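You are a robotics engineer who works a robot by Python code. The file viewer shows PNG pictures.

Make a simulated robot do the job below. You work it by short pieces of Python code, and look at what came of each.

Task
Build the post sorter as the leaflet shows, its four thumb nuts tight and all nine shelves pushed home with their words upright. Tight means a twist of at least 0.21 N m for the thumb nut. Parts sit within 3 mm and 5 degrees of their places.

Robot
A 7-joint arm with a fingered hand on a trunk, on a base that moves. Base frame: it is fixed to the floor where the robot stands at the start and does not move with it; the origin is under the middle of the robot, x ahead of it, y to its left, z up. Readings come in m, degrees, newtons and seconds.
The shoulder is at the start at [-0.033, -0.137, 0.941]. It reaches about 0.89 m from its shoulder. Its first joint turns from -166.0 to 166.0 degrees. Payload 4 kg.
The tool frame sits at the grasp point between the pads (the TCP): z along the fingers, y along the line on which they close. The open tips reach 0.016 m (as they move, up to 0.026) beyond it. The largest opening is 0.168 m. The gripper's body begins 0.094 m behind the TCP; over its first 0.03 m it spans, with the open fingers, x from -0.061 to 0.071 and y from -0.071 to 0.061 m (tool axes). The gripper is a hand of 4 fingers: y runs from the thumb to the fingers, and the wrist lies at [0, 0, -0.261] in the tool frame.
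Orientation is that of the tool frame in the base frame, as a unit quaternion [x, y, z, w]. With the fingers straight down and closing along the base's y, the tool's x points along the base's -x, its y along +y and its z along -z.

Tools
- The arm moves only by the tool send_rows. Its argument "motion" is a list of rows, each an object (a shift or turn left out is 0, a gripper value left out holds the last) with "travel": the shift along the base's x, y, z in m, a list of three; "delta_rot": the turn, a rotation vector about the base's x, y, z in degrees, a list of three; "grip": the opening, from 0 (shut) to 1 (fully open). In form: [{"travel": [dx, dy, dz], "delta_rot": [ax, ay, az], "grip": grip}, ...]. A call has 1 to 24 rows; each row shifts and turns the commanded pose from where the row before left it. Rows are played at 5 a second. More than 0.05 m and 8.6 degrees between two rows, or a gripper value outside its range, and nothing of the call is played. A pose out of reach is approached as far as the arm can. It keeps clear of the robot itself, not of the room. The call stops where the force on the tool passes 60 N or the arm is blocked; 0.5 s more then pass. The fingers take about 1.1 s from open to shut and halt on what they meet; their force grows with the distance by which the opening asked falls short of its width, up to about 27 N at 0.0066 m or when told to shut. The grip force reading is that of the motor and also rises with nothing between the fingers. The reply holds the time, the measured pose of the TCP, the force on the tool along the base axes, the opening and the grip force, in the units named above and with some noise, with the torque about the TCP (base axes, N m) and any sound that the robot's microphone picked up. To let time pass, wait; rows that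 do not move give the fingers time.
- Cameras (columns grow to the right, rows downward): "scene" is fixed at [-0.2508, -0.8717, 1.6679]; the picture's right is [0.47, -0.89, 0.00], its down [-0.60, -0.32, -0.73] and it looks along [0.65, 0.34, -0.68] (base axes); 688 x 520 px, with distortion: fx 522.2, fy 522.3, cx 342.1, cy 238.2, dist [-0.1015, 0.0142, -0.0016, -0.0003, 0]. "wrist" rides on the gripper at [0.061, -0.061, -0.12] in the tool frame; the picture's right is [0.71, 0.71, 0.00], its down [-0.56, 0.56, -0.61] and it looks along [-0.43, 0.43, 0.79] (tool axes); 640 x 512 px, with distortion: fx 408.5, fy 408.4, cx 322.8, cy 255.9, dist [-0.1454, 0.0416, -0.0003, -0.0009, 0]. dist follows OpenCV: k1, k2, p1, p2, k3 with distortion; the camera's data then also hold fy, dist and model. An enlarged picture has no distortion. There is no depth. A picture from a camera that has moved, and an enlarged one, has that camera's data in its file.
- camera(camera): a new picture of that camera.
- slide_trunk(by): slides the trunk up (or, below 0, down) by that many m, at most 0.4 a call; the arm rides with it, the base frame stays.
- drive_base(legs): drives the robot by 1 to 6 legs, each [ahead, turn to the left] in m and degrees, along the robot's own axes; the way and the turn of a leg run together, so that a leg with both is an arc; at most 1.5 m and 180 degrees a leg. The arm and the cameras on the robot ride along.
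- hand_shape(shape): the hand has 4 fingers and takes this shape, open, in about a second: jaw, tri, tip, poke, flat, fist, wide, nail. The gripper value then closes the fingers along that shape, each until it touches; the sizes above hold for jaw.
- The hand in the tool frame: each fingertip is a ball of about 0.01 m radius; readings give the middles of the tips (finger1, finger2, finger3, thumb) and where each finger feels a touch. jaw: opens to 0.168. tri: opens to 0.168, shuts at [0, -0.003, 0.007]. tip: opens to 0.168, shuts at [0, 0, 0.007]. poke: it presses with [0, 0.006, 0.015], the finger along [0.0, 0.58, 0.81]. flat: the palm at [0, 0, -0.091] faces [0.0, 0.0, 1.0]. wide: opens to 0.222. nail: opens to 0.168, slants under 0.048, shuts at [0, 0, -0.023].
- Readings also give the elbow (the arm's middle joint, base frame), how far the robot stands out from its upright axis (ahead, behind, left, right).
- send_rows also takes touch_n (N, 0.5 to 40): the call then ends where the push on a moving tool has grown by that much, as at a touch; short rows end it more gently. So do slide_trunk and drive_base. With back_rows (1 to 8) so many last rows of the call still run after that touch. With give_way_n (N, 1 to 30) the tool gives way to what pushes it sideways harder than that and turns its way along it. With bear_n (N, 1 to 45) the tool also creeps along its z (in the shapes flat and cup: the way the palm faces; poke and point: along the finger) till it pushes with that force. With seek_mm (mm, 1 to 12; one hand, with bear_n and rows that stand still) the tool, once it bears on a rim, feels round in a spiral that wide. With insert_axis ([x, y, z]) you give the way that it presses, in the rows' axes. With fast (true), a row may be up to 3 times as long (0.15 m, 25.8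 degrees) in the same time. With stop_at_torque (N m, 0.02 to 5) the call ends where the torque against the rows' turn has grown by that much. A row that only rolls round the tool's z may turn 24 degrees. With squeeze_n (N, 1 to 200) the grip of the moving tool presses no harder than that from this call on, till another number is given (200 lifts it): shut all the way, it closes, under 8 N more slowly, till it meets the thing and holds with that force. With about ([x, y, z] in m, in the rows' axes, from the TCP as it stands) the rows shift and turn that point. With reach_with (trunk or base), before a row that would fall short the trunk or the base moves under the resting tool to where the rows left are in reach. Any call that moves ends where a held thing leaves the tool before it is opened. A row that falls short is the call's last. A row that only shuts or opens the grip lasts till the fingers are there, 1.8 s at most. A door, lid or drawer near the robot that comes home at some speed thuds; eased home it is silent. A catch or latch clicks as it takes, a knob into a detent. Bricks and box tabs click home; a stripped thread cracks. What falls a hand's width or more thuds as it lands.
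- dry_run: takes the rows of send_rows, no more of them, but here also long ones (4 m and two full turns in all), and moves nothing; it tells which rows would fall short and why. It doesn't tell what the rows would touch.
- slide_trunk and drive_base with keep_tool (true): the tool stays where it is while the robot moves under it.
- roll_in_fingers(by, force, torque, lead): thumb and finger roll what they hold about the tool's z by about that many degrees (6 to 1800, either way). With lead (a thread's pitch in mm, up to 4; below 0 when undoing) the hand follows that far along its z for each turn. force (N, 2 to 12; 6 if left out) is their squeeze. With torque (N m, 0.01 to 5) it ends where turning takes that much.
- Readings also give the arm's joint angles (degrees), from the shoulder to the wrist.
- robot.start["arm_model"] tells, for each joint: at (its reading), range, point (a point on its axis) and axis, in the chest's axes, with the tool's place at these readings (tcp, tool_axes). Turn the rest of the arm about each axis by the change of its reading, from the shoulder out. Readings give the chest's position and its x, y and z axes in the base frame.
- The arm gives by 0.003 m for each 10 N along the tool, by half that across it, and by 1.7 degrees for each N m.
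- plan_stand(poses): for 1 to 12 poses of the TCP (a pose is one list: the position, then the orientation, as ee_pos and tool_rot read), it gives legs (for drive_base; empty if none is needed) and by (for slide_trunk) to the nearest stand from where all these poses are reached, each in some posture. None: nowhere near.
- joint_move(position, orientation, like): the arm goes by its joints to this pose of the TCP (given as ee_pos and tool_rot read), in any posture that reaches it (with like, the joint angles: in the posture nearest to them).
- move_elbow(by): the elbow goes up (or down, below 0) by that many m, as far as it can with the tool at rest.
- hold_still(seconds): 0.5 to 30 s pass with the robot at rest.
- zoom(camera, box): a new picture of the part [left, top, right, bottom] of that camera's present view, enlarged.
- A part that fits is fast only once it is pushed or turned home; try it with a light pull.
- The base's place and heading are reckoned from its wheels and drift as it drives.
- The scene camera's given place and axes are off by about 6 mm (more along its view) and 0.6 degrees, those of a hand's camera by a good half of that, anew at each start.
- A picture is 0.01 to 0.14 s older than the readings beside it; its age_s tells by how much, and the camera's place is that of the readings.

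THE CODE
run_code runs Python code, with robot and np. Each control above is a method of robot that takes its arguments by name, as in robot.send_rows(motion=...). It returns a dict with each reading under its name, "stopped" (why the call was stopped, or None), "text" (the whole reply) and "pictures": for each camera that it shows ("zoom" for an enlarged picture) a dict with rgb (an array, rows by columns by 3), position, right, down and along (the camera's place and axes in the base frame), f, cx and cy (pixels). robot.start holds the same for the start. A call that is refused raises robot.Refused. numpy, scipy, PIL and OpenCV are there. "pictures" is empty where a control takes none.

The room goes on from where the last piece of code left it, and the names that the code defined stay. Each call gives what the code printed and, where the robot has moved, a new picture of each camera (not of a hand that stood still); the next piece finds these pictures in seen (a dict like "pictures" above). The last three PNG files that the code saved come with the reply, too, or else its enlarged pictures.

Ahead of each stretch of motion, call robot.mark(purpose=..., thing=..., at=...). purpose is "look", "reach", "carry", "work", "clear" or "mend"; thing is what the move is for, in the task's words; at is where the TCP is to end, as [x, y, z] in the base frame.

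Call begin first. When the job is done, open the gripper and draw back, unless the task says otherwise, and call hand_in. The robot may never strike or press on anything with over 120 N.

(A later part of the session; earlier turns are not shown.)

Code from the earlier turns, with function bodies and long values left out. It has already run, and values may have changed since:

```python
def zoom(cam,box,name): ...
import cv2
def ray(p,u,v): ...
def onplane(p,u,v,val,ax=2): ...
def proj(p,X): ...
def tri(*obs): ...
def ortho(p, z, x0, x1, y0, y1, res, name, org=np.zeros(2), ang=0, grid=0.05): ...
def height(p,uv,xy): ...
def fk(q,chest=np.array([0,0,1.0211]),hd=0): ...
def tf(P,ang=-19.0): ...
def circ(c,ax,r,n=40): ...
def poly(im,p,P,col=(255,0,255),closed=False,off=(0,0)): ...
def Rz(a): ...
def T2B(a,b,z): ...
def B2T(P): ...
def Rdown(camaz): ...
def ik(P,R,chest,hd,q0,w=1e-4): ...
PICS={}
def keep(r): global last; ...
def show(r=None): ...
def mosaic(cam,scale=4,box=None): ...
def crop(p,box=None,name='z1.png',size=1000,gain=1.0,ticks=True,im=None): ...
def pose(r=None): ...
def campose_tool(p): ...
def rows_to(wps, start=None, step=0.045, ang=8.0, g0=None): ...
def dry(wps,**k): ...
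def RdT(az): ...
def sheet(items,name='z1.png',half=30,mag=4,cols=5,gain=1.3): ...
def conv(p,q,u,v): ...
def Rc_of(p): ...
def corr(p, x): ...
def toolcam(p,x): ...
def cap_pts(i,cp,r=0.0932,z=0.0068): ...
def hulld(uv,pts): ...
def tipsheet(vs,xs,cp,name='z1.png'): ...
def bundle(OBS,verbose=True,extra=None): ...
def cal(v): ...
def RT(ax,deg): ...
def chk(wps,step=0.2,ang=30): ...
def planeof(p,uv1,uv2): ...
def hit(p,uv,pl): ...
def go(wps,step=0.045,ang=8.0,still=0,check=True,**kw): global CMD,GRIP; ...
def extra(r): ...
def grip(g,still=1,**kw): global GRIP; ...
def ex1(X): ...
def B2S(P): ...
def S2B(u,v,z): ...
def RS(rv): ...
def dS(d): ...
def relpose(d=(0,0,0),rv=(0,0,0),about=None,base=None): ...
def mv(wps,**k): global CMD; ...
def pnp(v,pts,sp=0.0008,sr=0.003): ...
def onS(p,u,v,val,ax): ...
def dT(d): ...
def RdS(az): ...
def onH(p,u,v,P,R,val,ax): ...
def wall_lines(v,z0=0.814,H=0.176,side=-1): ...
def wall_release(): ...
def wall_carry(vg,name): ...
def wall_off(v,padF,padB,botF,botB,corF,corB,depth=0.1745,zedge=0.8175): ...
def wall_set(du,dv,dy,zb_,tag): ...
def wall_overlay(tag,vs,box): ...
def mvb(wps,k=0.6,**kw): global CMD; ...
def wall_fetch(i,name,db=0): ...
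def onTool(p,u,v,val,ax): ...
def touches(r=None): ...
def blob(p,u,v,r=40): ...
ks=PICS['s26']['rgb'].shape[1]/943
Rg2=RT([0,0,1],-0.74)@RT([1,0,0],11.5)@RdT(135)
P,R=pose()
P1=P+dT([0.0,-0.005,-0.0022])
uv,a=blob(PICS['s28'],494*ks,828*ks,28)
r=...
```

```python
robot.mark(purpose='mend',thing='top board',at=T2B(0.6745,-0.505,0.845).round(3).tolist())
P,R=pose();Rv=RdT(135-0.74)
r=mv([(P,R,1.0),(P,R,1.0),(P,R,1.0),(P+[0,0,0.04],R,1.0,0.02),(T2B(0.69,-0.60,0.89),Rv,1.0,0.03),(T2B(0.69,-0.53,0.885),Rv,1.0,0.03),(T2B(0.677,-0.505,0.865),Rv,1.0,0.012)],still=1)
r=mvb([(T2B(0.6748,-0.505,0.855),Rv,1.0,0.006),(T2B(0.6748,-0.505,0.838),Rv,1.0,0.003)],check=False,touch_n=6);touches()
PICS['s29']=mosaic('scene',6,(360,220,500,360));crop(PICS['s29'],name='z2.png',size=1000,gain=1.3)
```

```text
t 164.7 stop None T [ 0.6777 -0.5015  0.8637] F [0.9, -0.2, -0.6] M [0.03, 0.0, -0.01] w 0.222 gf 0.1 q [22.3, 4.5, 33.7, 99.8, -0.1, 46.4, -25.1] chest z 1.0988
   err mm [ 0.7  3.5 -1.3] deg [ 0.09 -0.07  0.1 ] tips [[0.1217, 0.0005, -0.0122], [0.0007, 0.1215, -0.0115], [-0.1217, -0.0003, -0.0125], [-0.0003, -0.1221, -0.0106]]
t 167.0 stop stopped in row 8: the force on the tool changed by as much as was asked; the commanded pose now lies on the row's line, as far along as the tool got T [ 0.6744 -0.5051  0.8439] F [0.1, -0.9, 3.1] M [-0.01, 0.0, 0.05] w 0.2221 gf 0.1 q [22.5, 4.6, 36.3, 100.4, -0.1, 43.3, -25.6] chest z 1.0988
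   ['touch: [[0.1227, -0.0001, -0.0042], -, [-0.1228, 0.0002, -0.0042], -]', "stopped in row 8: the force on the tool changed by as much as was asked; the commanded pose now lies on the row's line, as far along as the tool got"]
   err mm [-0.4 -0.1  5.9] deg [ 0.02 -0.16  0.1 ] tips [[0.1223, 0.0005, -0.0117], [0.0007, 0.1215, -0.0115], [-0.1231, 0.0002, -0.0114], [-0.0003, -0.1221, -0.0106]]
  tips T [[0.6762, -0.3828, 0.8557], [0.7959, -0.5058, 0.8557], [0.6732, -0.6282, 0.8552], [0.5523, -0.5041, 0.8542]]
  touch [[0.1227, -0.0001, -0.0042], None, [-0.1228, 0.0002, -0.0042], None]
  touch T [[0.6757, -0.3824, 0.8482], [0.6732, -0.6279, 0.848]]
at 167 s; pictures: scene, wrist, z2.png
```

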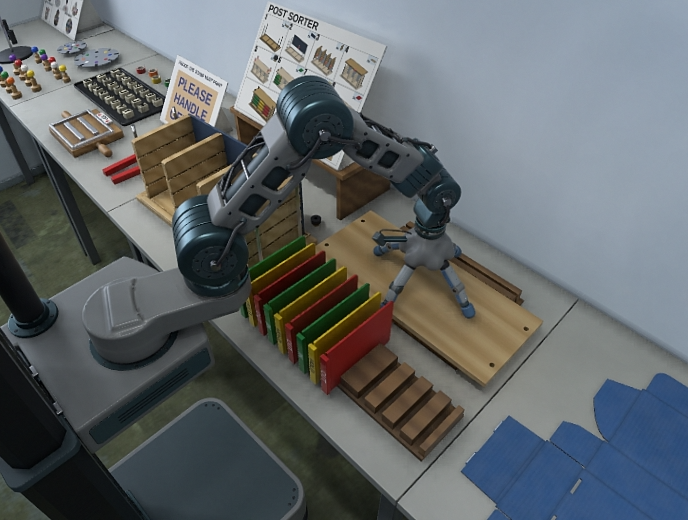

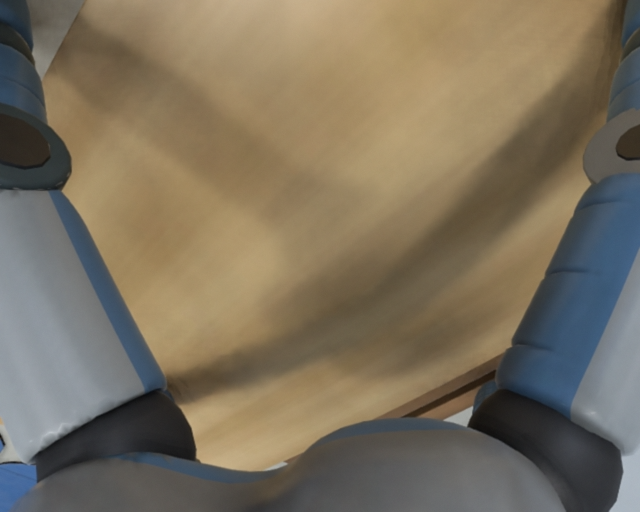

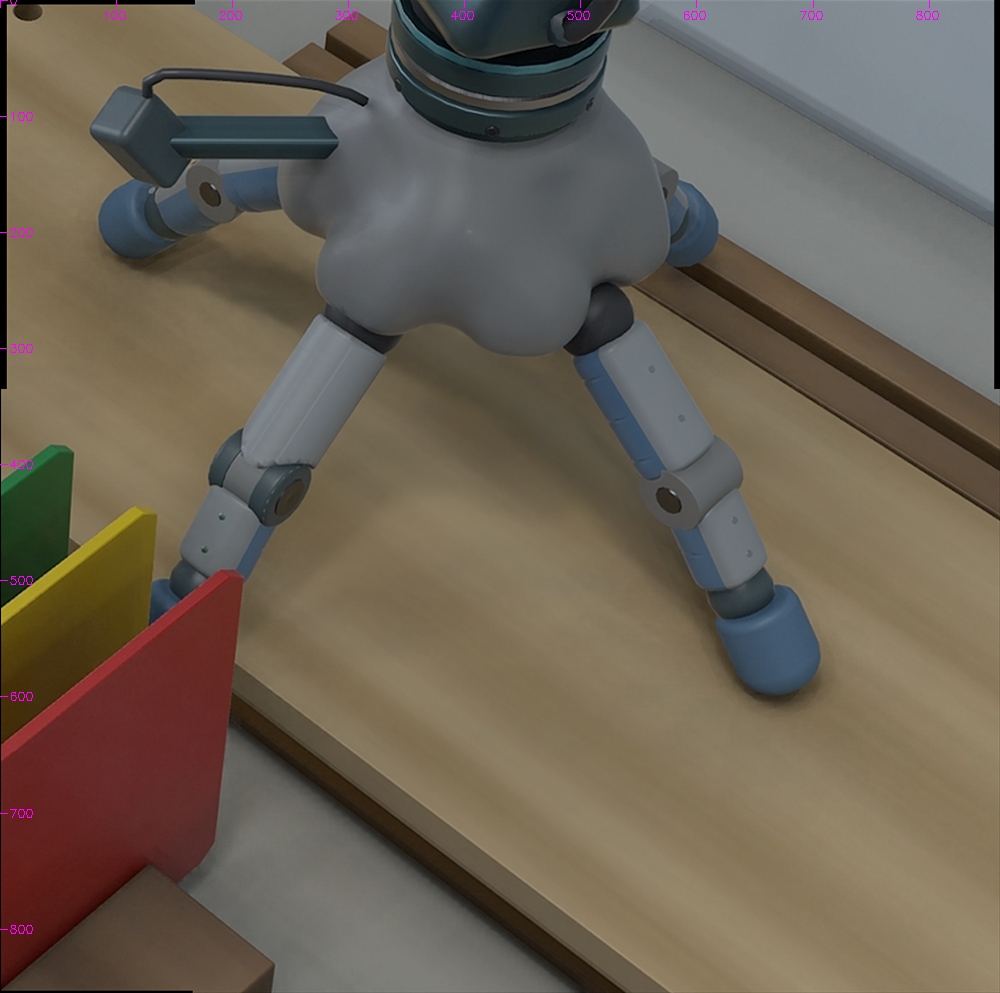

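```python
r=keep(robot.send_rows(motion=[{'travel':[0,0,-0.0015]}]*2));show(r)
try:
    r=keep(robot.hand_shape(shape='tip'));GRIP=1.0;show(r);extra(r);print(r['fingertips']);touches()
except robot.Refused as e: print('refused',e)
```

```text
t 167.6 stop None T [ 0.6744 -0.5048  0.8438] F [0.0, 0.1, 7.4] M [-0.1, 0.02, 0.0] w 0.222 gf 0.0 q [22.5, 4.6, 36.3, 100.5, -0.2, 43.1, -25.5] chest z 1.0975
t 168.5 stop None T [ 0.674  -0.5047  0.8451] F [-3.4, 2.3, 9.2] M [0.1, 0.28, 0.0] w 0.1678 gf 0.1 q [22.5, 4.6, 36.5, 100.2, 0.1, 43.8, -25.6] chest z 1.0979
   ['touch: [-, [-0.0001, 0.1033, -0.0042], -, [-0.0001, -0.1028, -0.0031]]']
[[0.1248, -0.0001, -0.0128], [-0.0007, 0.1124, -0.0031], [-0.124, -0.0001, -0.0134], [-0.0006, -0.1103, -0.0025]]
  tips T [[0.6754, -0.3799, 0.8579], [0.7864, -0.5067, 0.8474], [0.6726, -0.6287, 0.8585], [0.5637, -0.5041, 0.8484]]
  touch [None, [-0.0001, 0.1033, -0.0042], None, [-0.0001, -0.1028, -0.0031]]
  touch T [[0.7773, -0.506, 0.8486], [0.5712, -0.5037, 0.8489]]
at 169 s; pictures: scene, wrist
```

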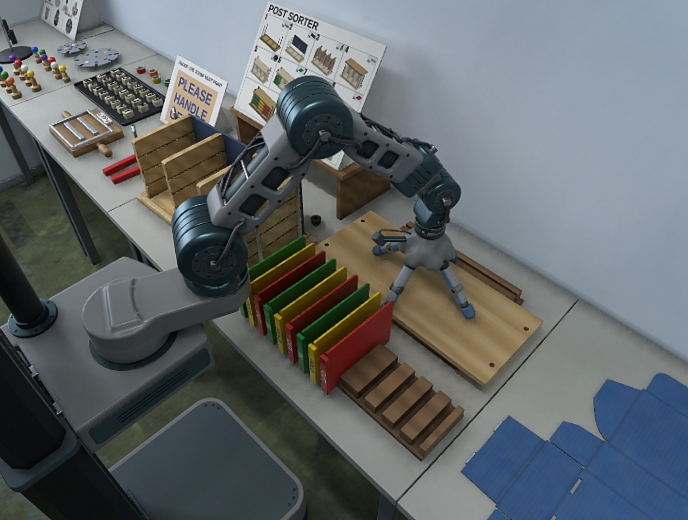

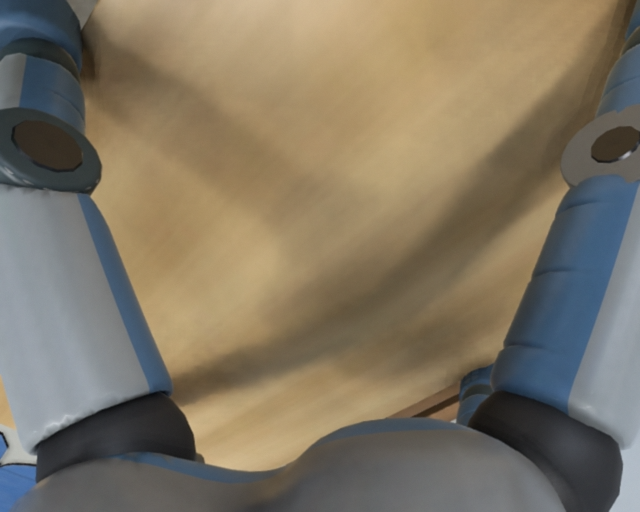

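```python
robot.mark(purpose='carry',thing='top board',at=S2B(0,0,1.0).round(3).tolist())
r=keep(robot.send_rows(motion=[{'travel':[0,0,0.0015]}]*8+[{'travel':[0,0,0]}]*3));show(r);extra(r);print(r['fingertips']);touches()
```

```text
t 171.2 stop None T [ 0.6704 -0.5073  0.8596] F [-17.8, 7.1, 19.0] M [-0.47, -1.45, 0.04] w 0.1665 gf 0.0 q [23.1, 5.4, 32.3, 103.9, -1.6, 41.6, -25.5] chest z 1.0969
   ['mean force: [-18.03, 6.82, 19.59]', 'touch: [-, [-0.0003, 0.0888, 0.0161], -, [0.0, -0.0861, 0.0089]]']
[[0.1242, 0.0003, -0.0128], [0.0009, 0.0862, 0.0082], [-0.124, -0.0001, -0.0134], [0.0003, -0.0919, 0.0059]]
  tips T [[0.6722, -0.3831, 0.8726], [0.7569, -0.5078, 0.8553], [0.6676, -0.6313, 0.8727], [0.5788, -0.5054, 0.8495]]
  touch [None, [-0.0003, 0.0888, 0.0161], None, [0.0, -0.0861, 0.0089]]
  touch T [[0.7598, -0.5091, 0.8476], [0.5848, -0.5058, 0.8468]]
at 171 s; pictures: scene, wrist
```

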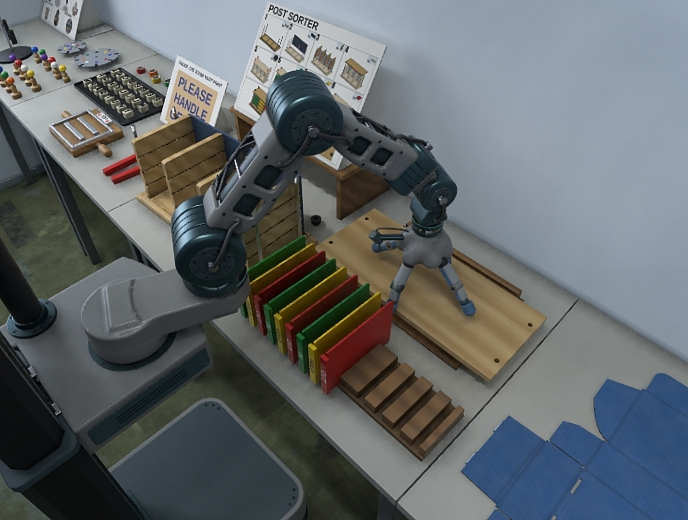

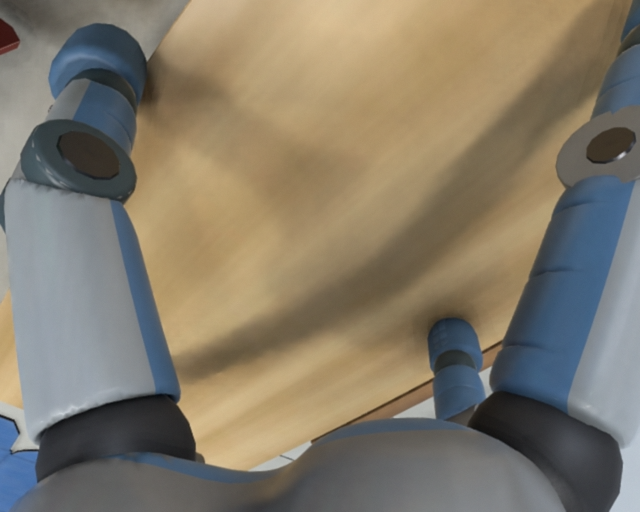

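```python
robot.mark(purpose='mend',thing='top board',at=T2B(0.6875,-0.505,0.85).round(3).tolist())
r=keep(robot.hand_shape(shape='wide'));GRIP=1.0;show(r);extra(r);print(r['fingertips']);touches()
PICS['s30']=mosaic('scene',4,(300,190,688,520));crop(PICS['s30'],name='z1.png',size=1400,gain=1.3)
```

```text
t 172.1 stop None T [ 0.6756 -0.5052  0.8538] F [0.1, 0.2, 0.9] M [0.0, 0.03, 0.0] w 0.222 gf 0.0 q [22.6, 4.7, 34.9, 100.7, -0.3, 44.3, -25.5] chest z 1.0976
[[0.1217, -0.0005, -0.0119], [-0.0002, 0.1214, -0.0101], [-0.1204, -0.0008, -0.0115], [0.0, -0.1211, -0.0104]]
  tips T [[0.6758, -0.3835, 0.8658], [0.7969, -0.5062, 0.8646], [0.6739, -0.6256, 0.8652], [0.5544, -0.5043, 0.8635]]
at 172 s; pictures: scene, wrist, z1.png
```

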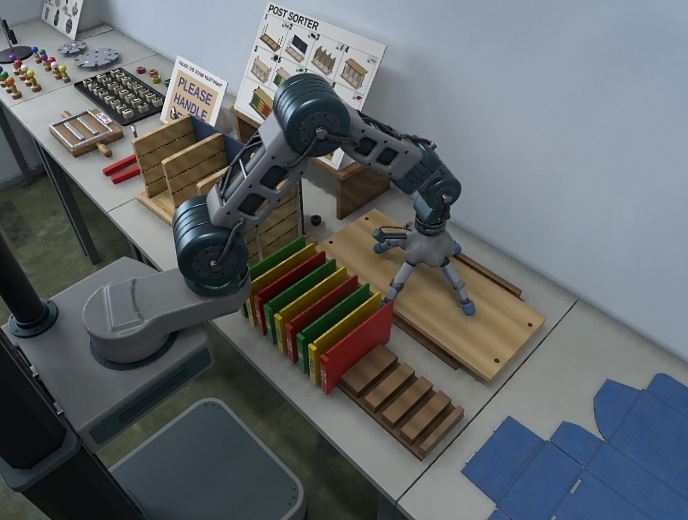

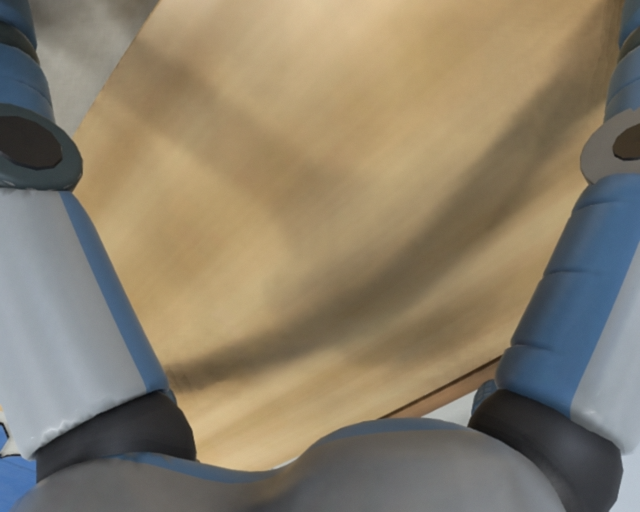

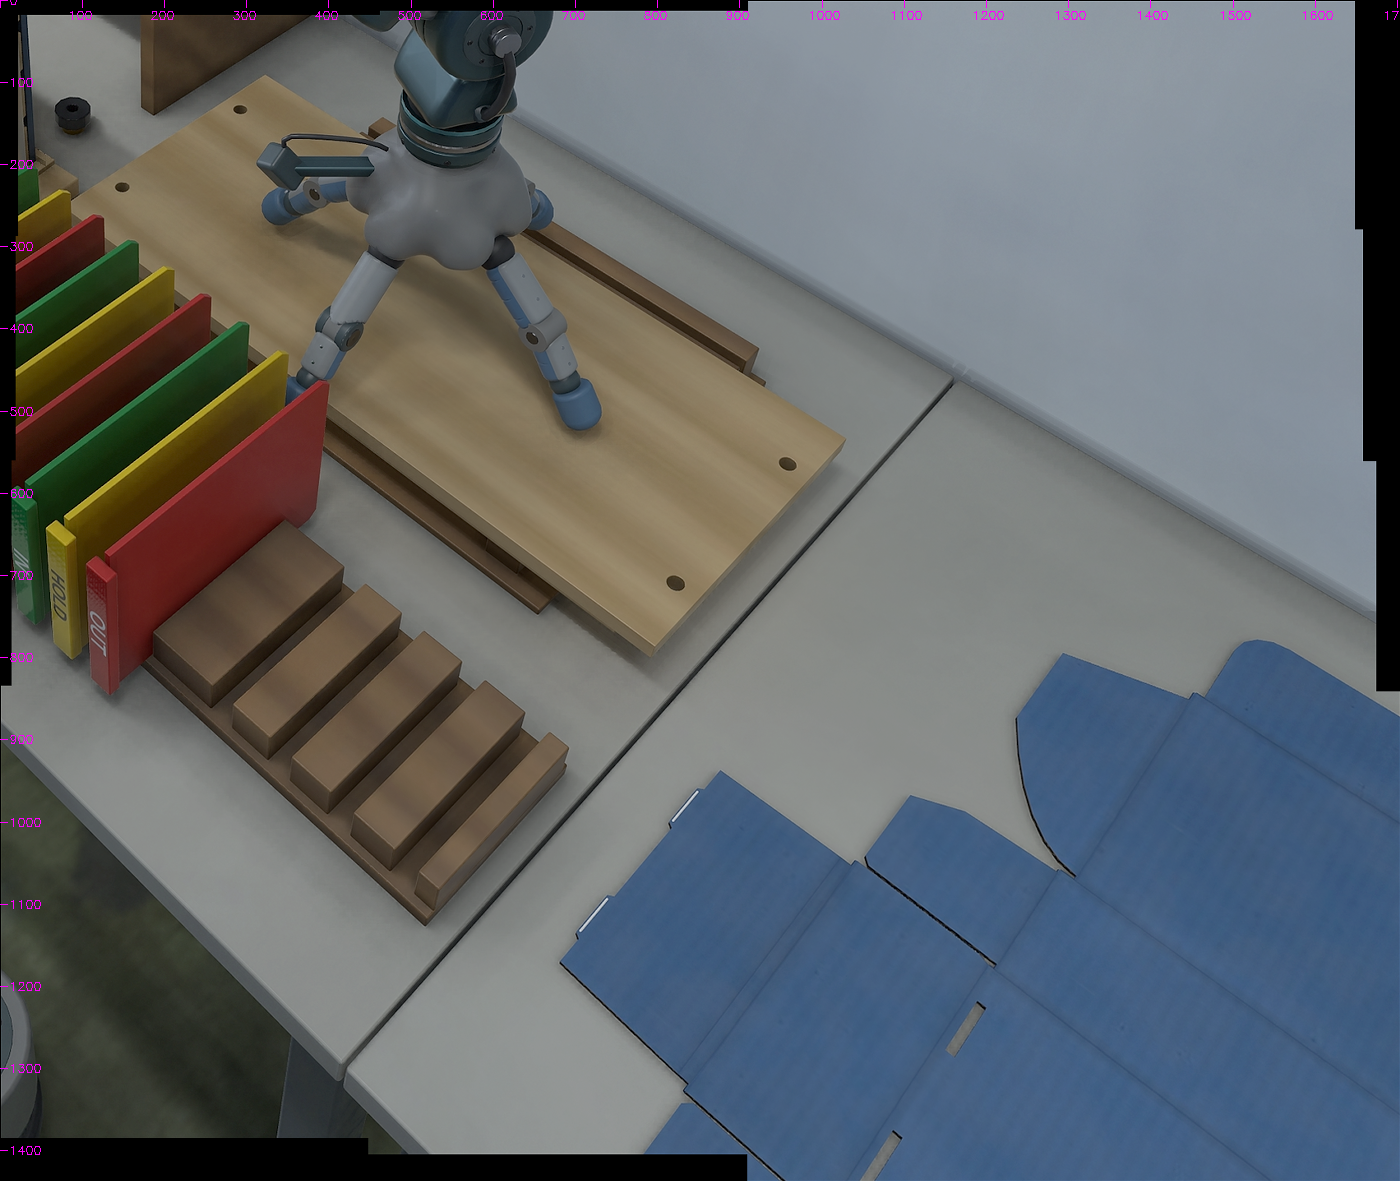

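```python
PICS['s31']=mosaic('scene',6,(380,295,494,385));crop(PICS['s31'],name='z1.png',size=1200,gain=2.0)
cs=cal('s30');k=cs['rgb'].shape[1]/1400
H={}
for n,u,v in(('FL',122,187),('BL',240,109),('FR',676,583),('BR',787,464)):
    uv,a=blob(cs,u*k,v*k,20);H[n]=onplane(cs,*uv,0.8452);print(n,B2T(H[n]))
for n,u,v,z in(('plate FR bottom',539,614,0.8),('rack BR top',569,748,0.833),('rack FR top',437,890,.833),('rack base BR',567,768,0.806),('card1',720,771,.803),('card2',911,796,.803),('card3',1063,654,.803),('card4',1016,718,.803),('card5',560,962,.803),('holder',758,349,.833)):print(n,B2T(onplane(cs,u*k,v*k,z)))
```

```text
FL [ 0.6308 -0.2774  0.8452]
BL [ 0.7508 -0.2786  0.8452]
FR [ 0.6255 -0.7291  0.8452]
BR [ 0.7453 -0.7305  0.8452]
plate FR bottom [ 0.5836 -0.6748  0.8   ]
rack BR top [ 0.5065 -0.743   0.833 ]
rack FR top [ 0.3972 -0.7411  0.833 ]
rack base BR [ 0.5117 -0.7436  0.806 ]
card1 [ 0.5706 -0.8024  0.803 ]
card2 [ 0.6305 -0.8822  0.803 ]
card3 [ 0.7727 -0.9025  0.803 ]
card4 [ 0.7147 -0.9014  0.803 ]
card5 [ 0.4251 -0.8007  0.803 ]
holder [ 0.8256 -0.6669  0.833 ]
at 172 s; pictures: z1.png
```

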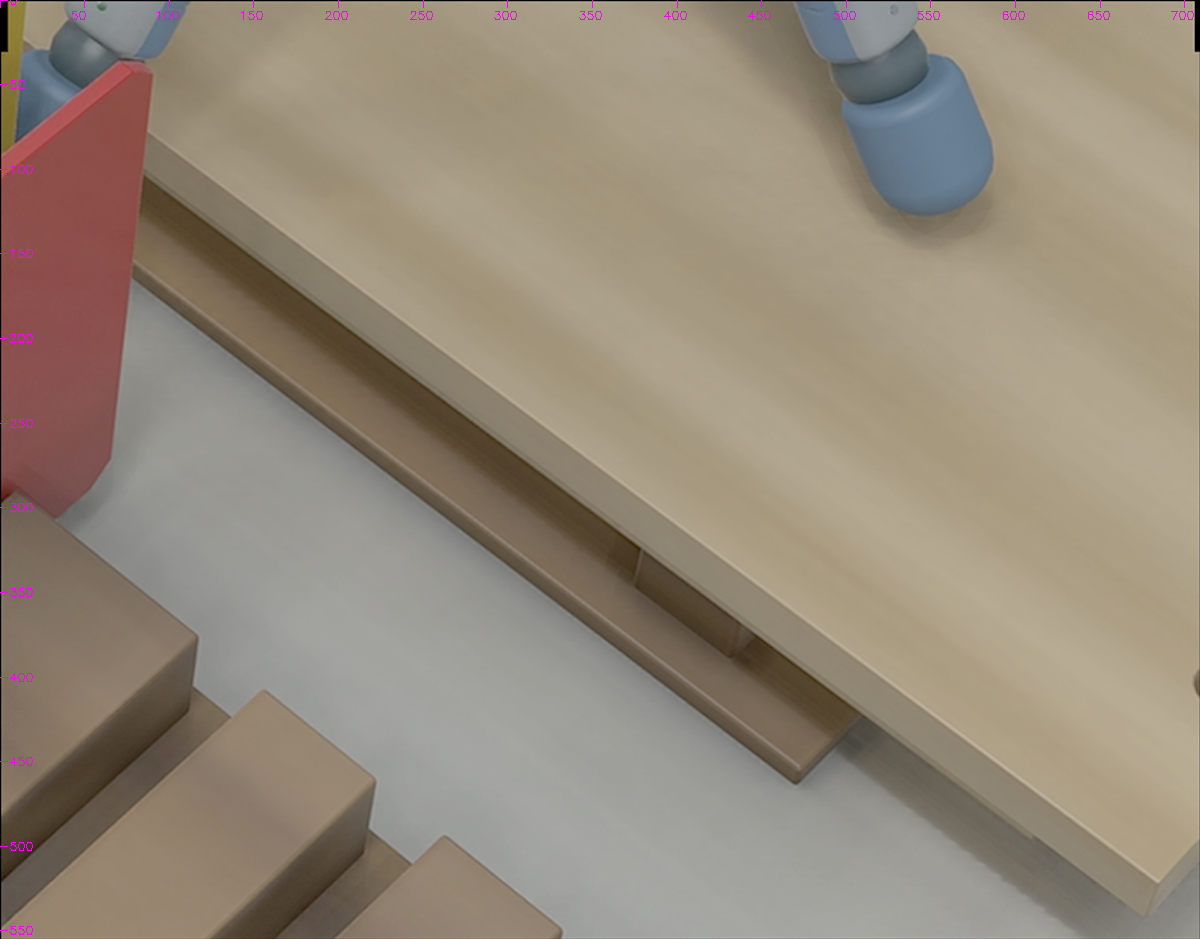

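```python
print(list(PICS.keys()))
r=robot.camera(camera='scene')
print(r['text'][:1500])
from PIL import Image
Image.fromarray(r['pictures']['scene']['rgb']).save('sc.png')
r2=robot.camera(camera='wrist')
Image.fromarray(r2['pictures']['wrist']['rgb']).save('wr.png')
```

```text
['w1', 's1', 'w2', 's2', 'w3', 's3', 'w4', 's4', 'w5', 's5', 'w6', 'w7', 's7', 'w8', 's8', 'w9', 's9', 'w10', 's10', 's11', 'w11', 'w12', 's12', 'w13', 's13', 'w14', 'w15', 's15', 'w16', 'w17', 's17', 's18', 'w18', 'w19', 's19', 's20', 'w21', 'w22', 's22', 's23', 'w23', 's24', 'w25', 's25', 'w26', 's26', 's27', 'w27', 's28', 's29', 's30', 's31']
taken
at 172 s; pictures: sc.png, wr.png
```

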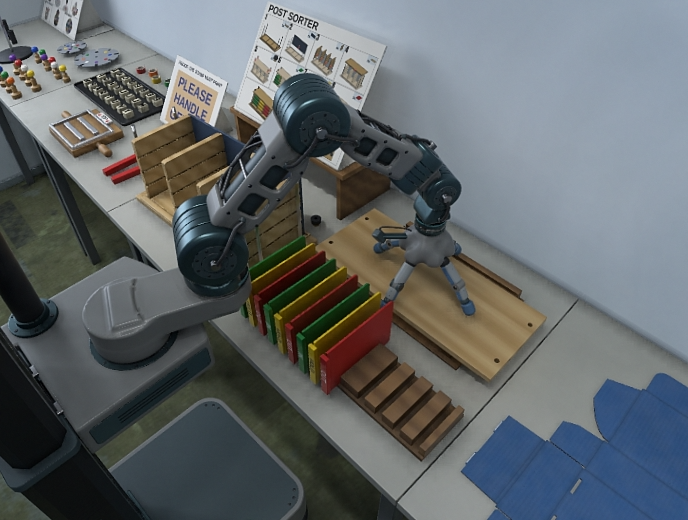

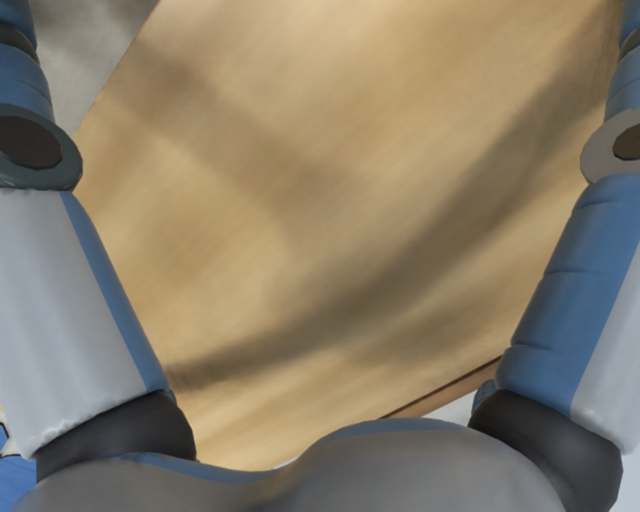

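```python
PICS['s32']=mosaic('scene',4,(230,170,600,480))
crop(PICS['s32'],None,'z1.png',1400,1.2)
print(PICS['s32']['rgb'].shape)
p=zoom('scene',[225,0,395,130],'z2.png')
```

```text
(1300, 1569, 3)
at 172 s; pictures: z1.png, z2.png
```

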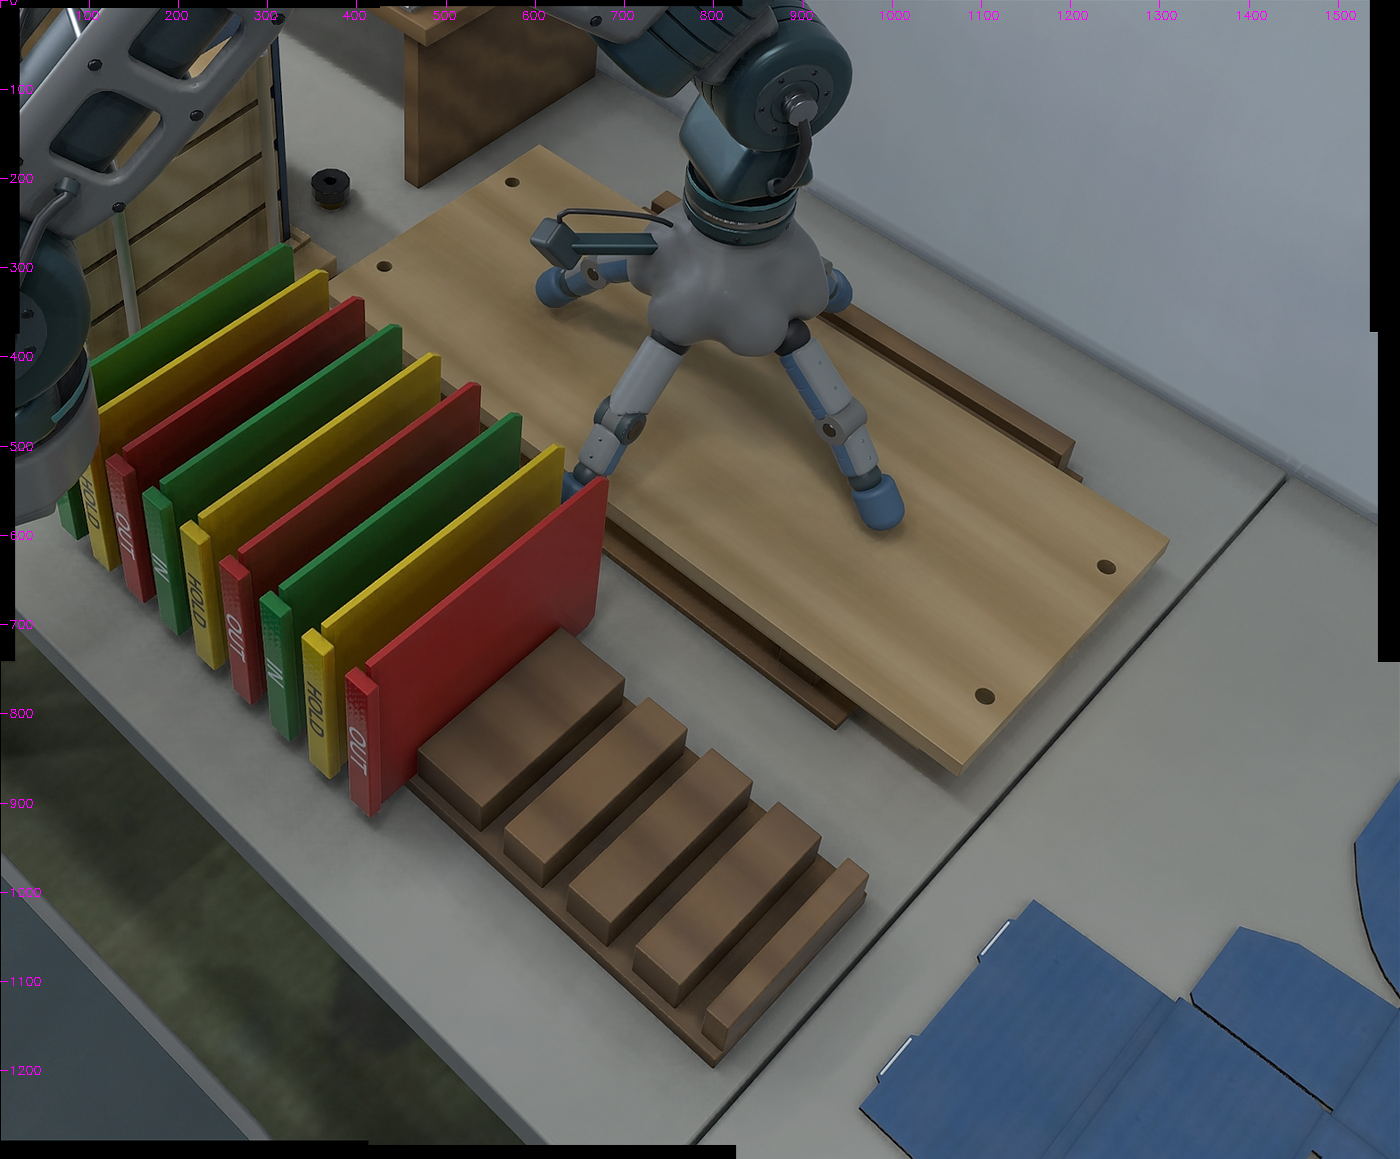

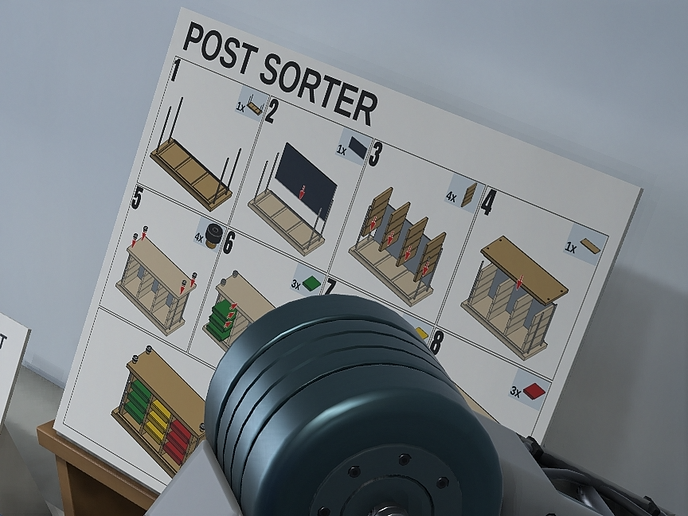

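```python
names=[n for n in PICS if n[0]=='w']
W=400;H=320
cols=5;rows=(len(names)+cols-1)//cols
out=np.zeros((rows*H,cols*W,3),np.uint8)
for i,n in enumerate(names):
    im=PICS[n]['rgb'];s=min(W/im.shape[1],H/im.shape[0]);c=cv2.resize(im,None,fx=s,fy=s,interpolation=cv2.INTER_AREA).copy()
    cv2.putText(c,n,(4,16),0,0.6,(255,0,255),2)
    out[i//cols*H:i//cols*H+c.shape[0],i%cols*W:i%cols*W+c.shape[1]]=c
Image.fromarray(out).save('z1.png')
crop(PICS['s32'],(640,520,1200,920),'z2.png',1400,1.7)
crop(PICS['s32'],(1000,380,1400,680),'z3.png',1200,1.5)
```

```text
at 172 s; pictures: z1.png, z2.png, z3.png
```

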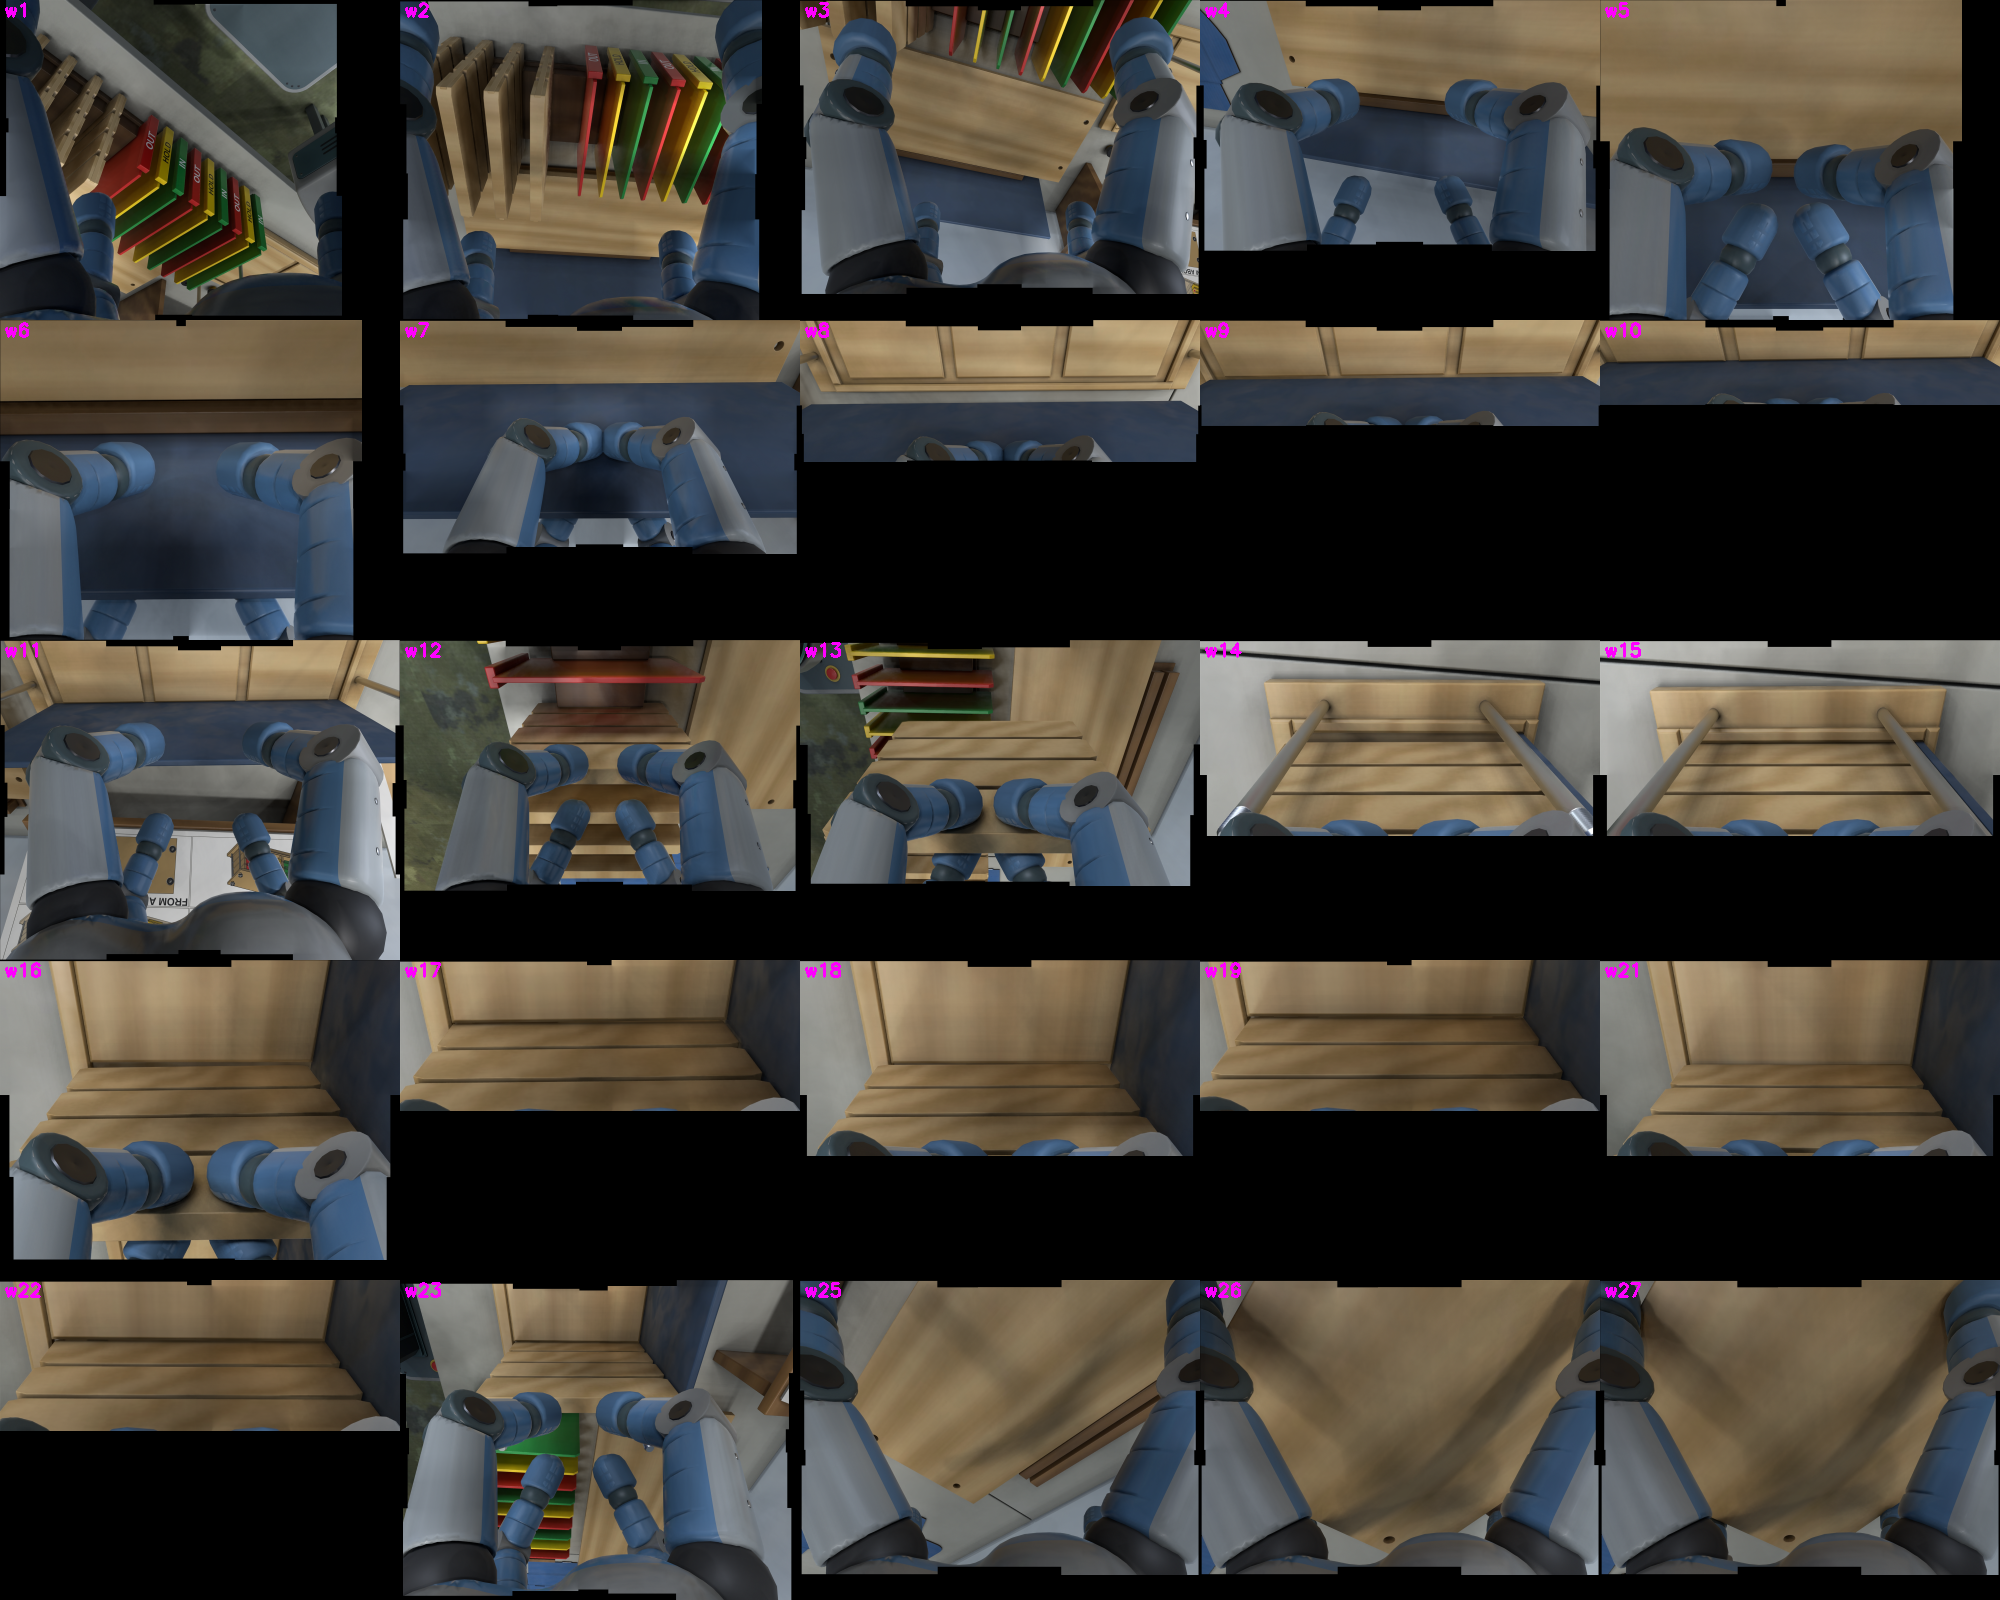

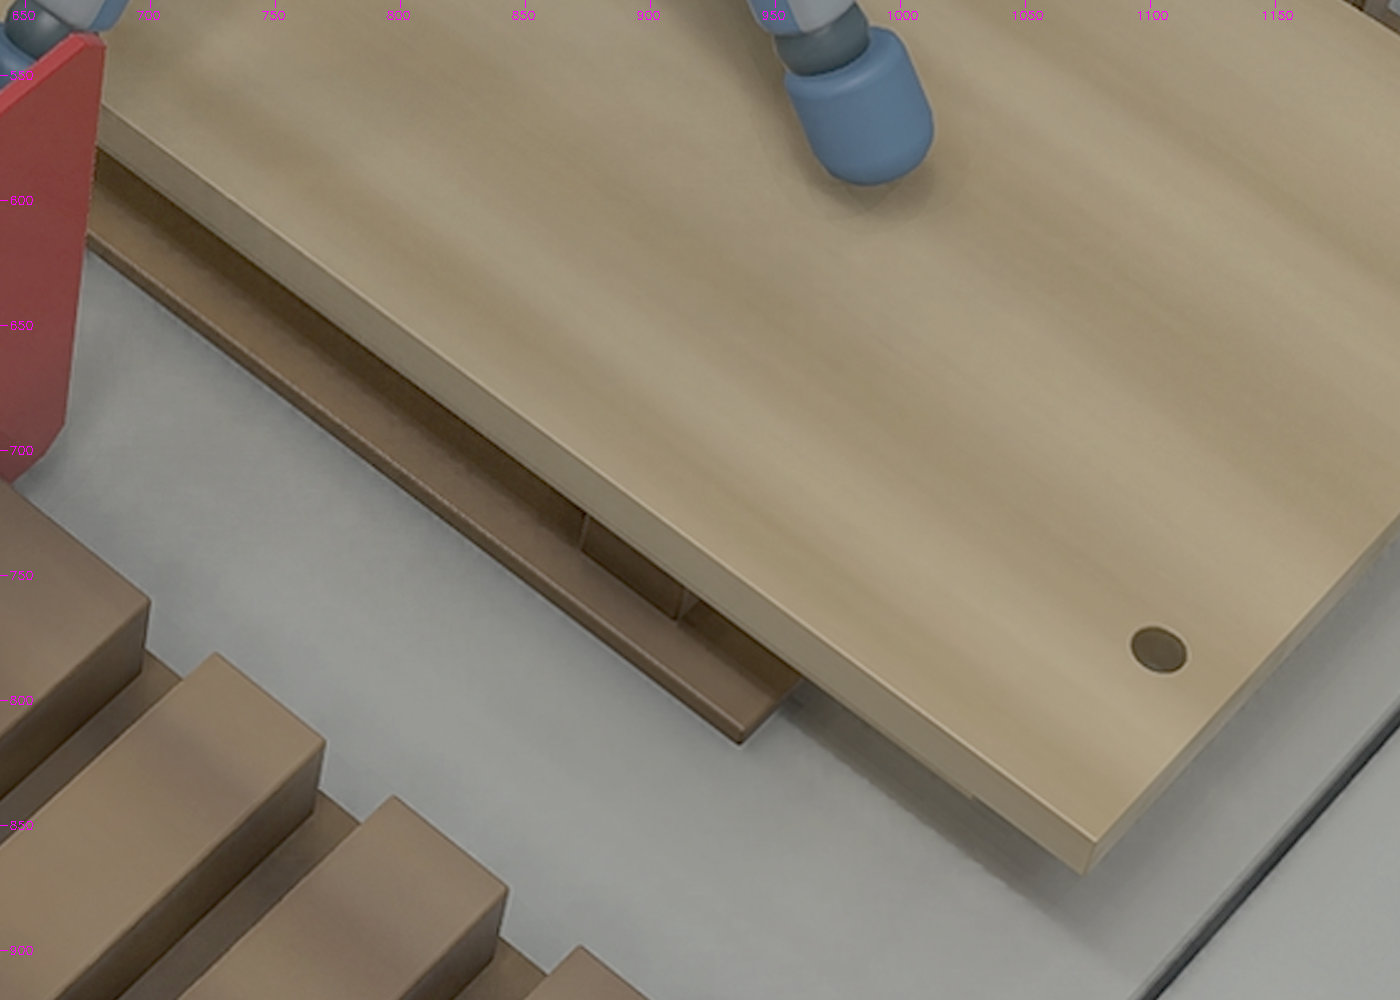

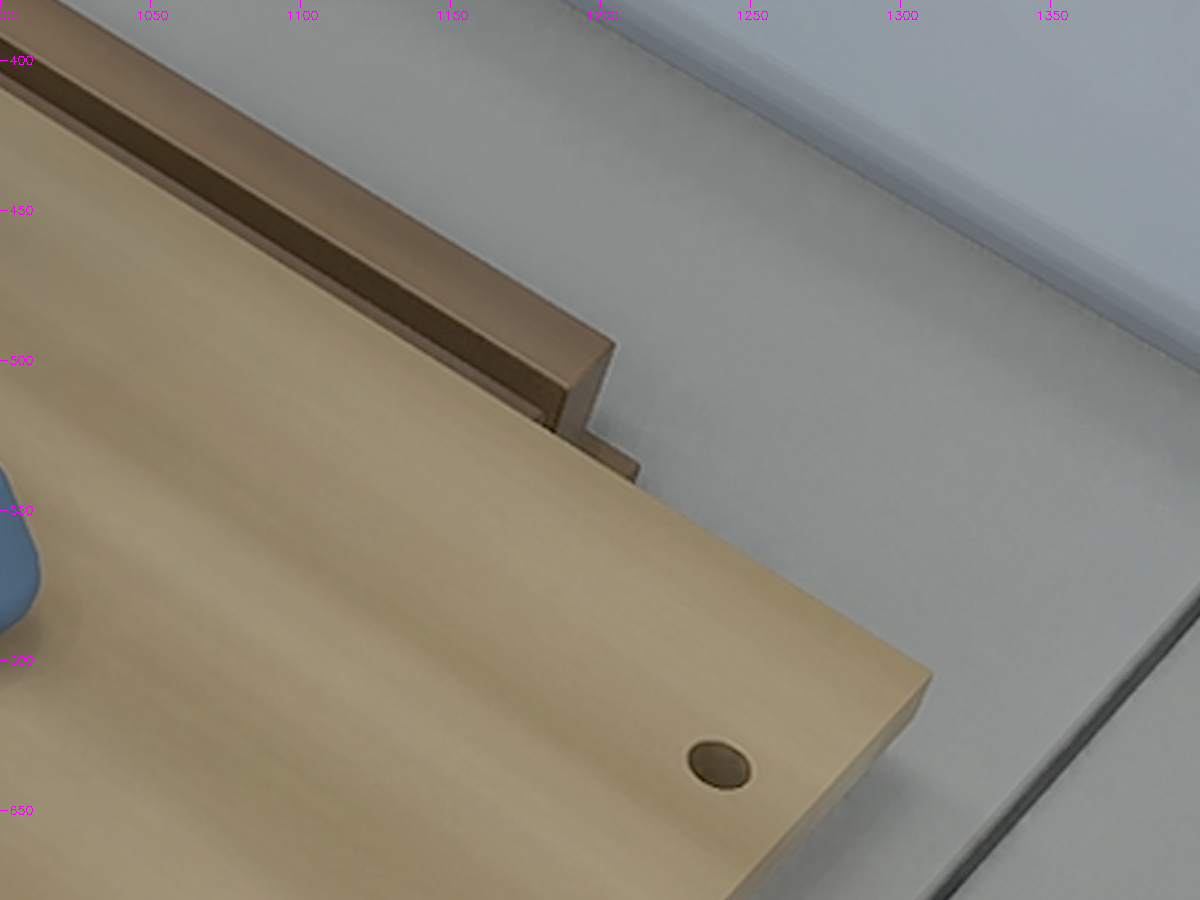

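```python
p=cal('s32')
def T_(u,v,z): return B2T(onplane(p,u,v,z)).round(4)
k=0.4
for n,(x,y),z in [('blkL',(582,551),0.806),('blkR',(679,620),0.806),('plate top corner',(741,727),0.806),('plate bottom corner',(739,742),0.80),('board FR top',(1094,842),0.8452),('lip end',(971,796),0.828)]:
    print(n,T_(640+x*k,520+y*k,z))
k=1/3
for n,(x,y),z in [('BR top',(932,676),0.8452),('rail back',(614,344),0.833),('rail back front',(566,389),0.833),('front rail back',(544,415),0.833),('plate',(640,466),0.806)]:
    print(n,T_(1000+x*k,380+y*k,z))
crop(PICS['w8'],None,'z1.png',1900,1.3)
crop(PICS['w14'],None,'z2.png',1700,1.3)
crop(PICS['s1'],None,'z3.png',1500,1.3)
```

```text
blkL [ 0.5933 -0.628   0.806 ]
blkR [ 0.5938 -0.651   0.806 ]
plate top corner [ 0.5825 -0.6737  0.806 ]
plate bottom corner [ 0.5834 -0.6738  0.8   ]
board FR top [ 0.5824 -0.7432  0.8452]
lip end [ 0.5863 -0.7183  0.828 ]
BR top [ 0.7871 -0.746   0.8452]
rail back [ 0.8264 -0.6668  0.833 ]
rail back front [ 0.811  -0.6663  0.833 ]
front rail back [ 0.803  -0.6668  0.833 ]
plate [ 0.8298 -0.6774  0.806 ]
at 172 s; pictures: z1.png, z2.png, z3.png
```

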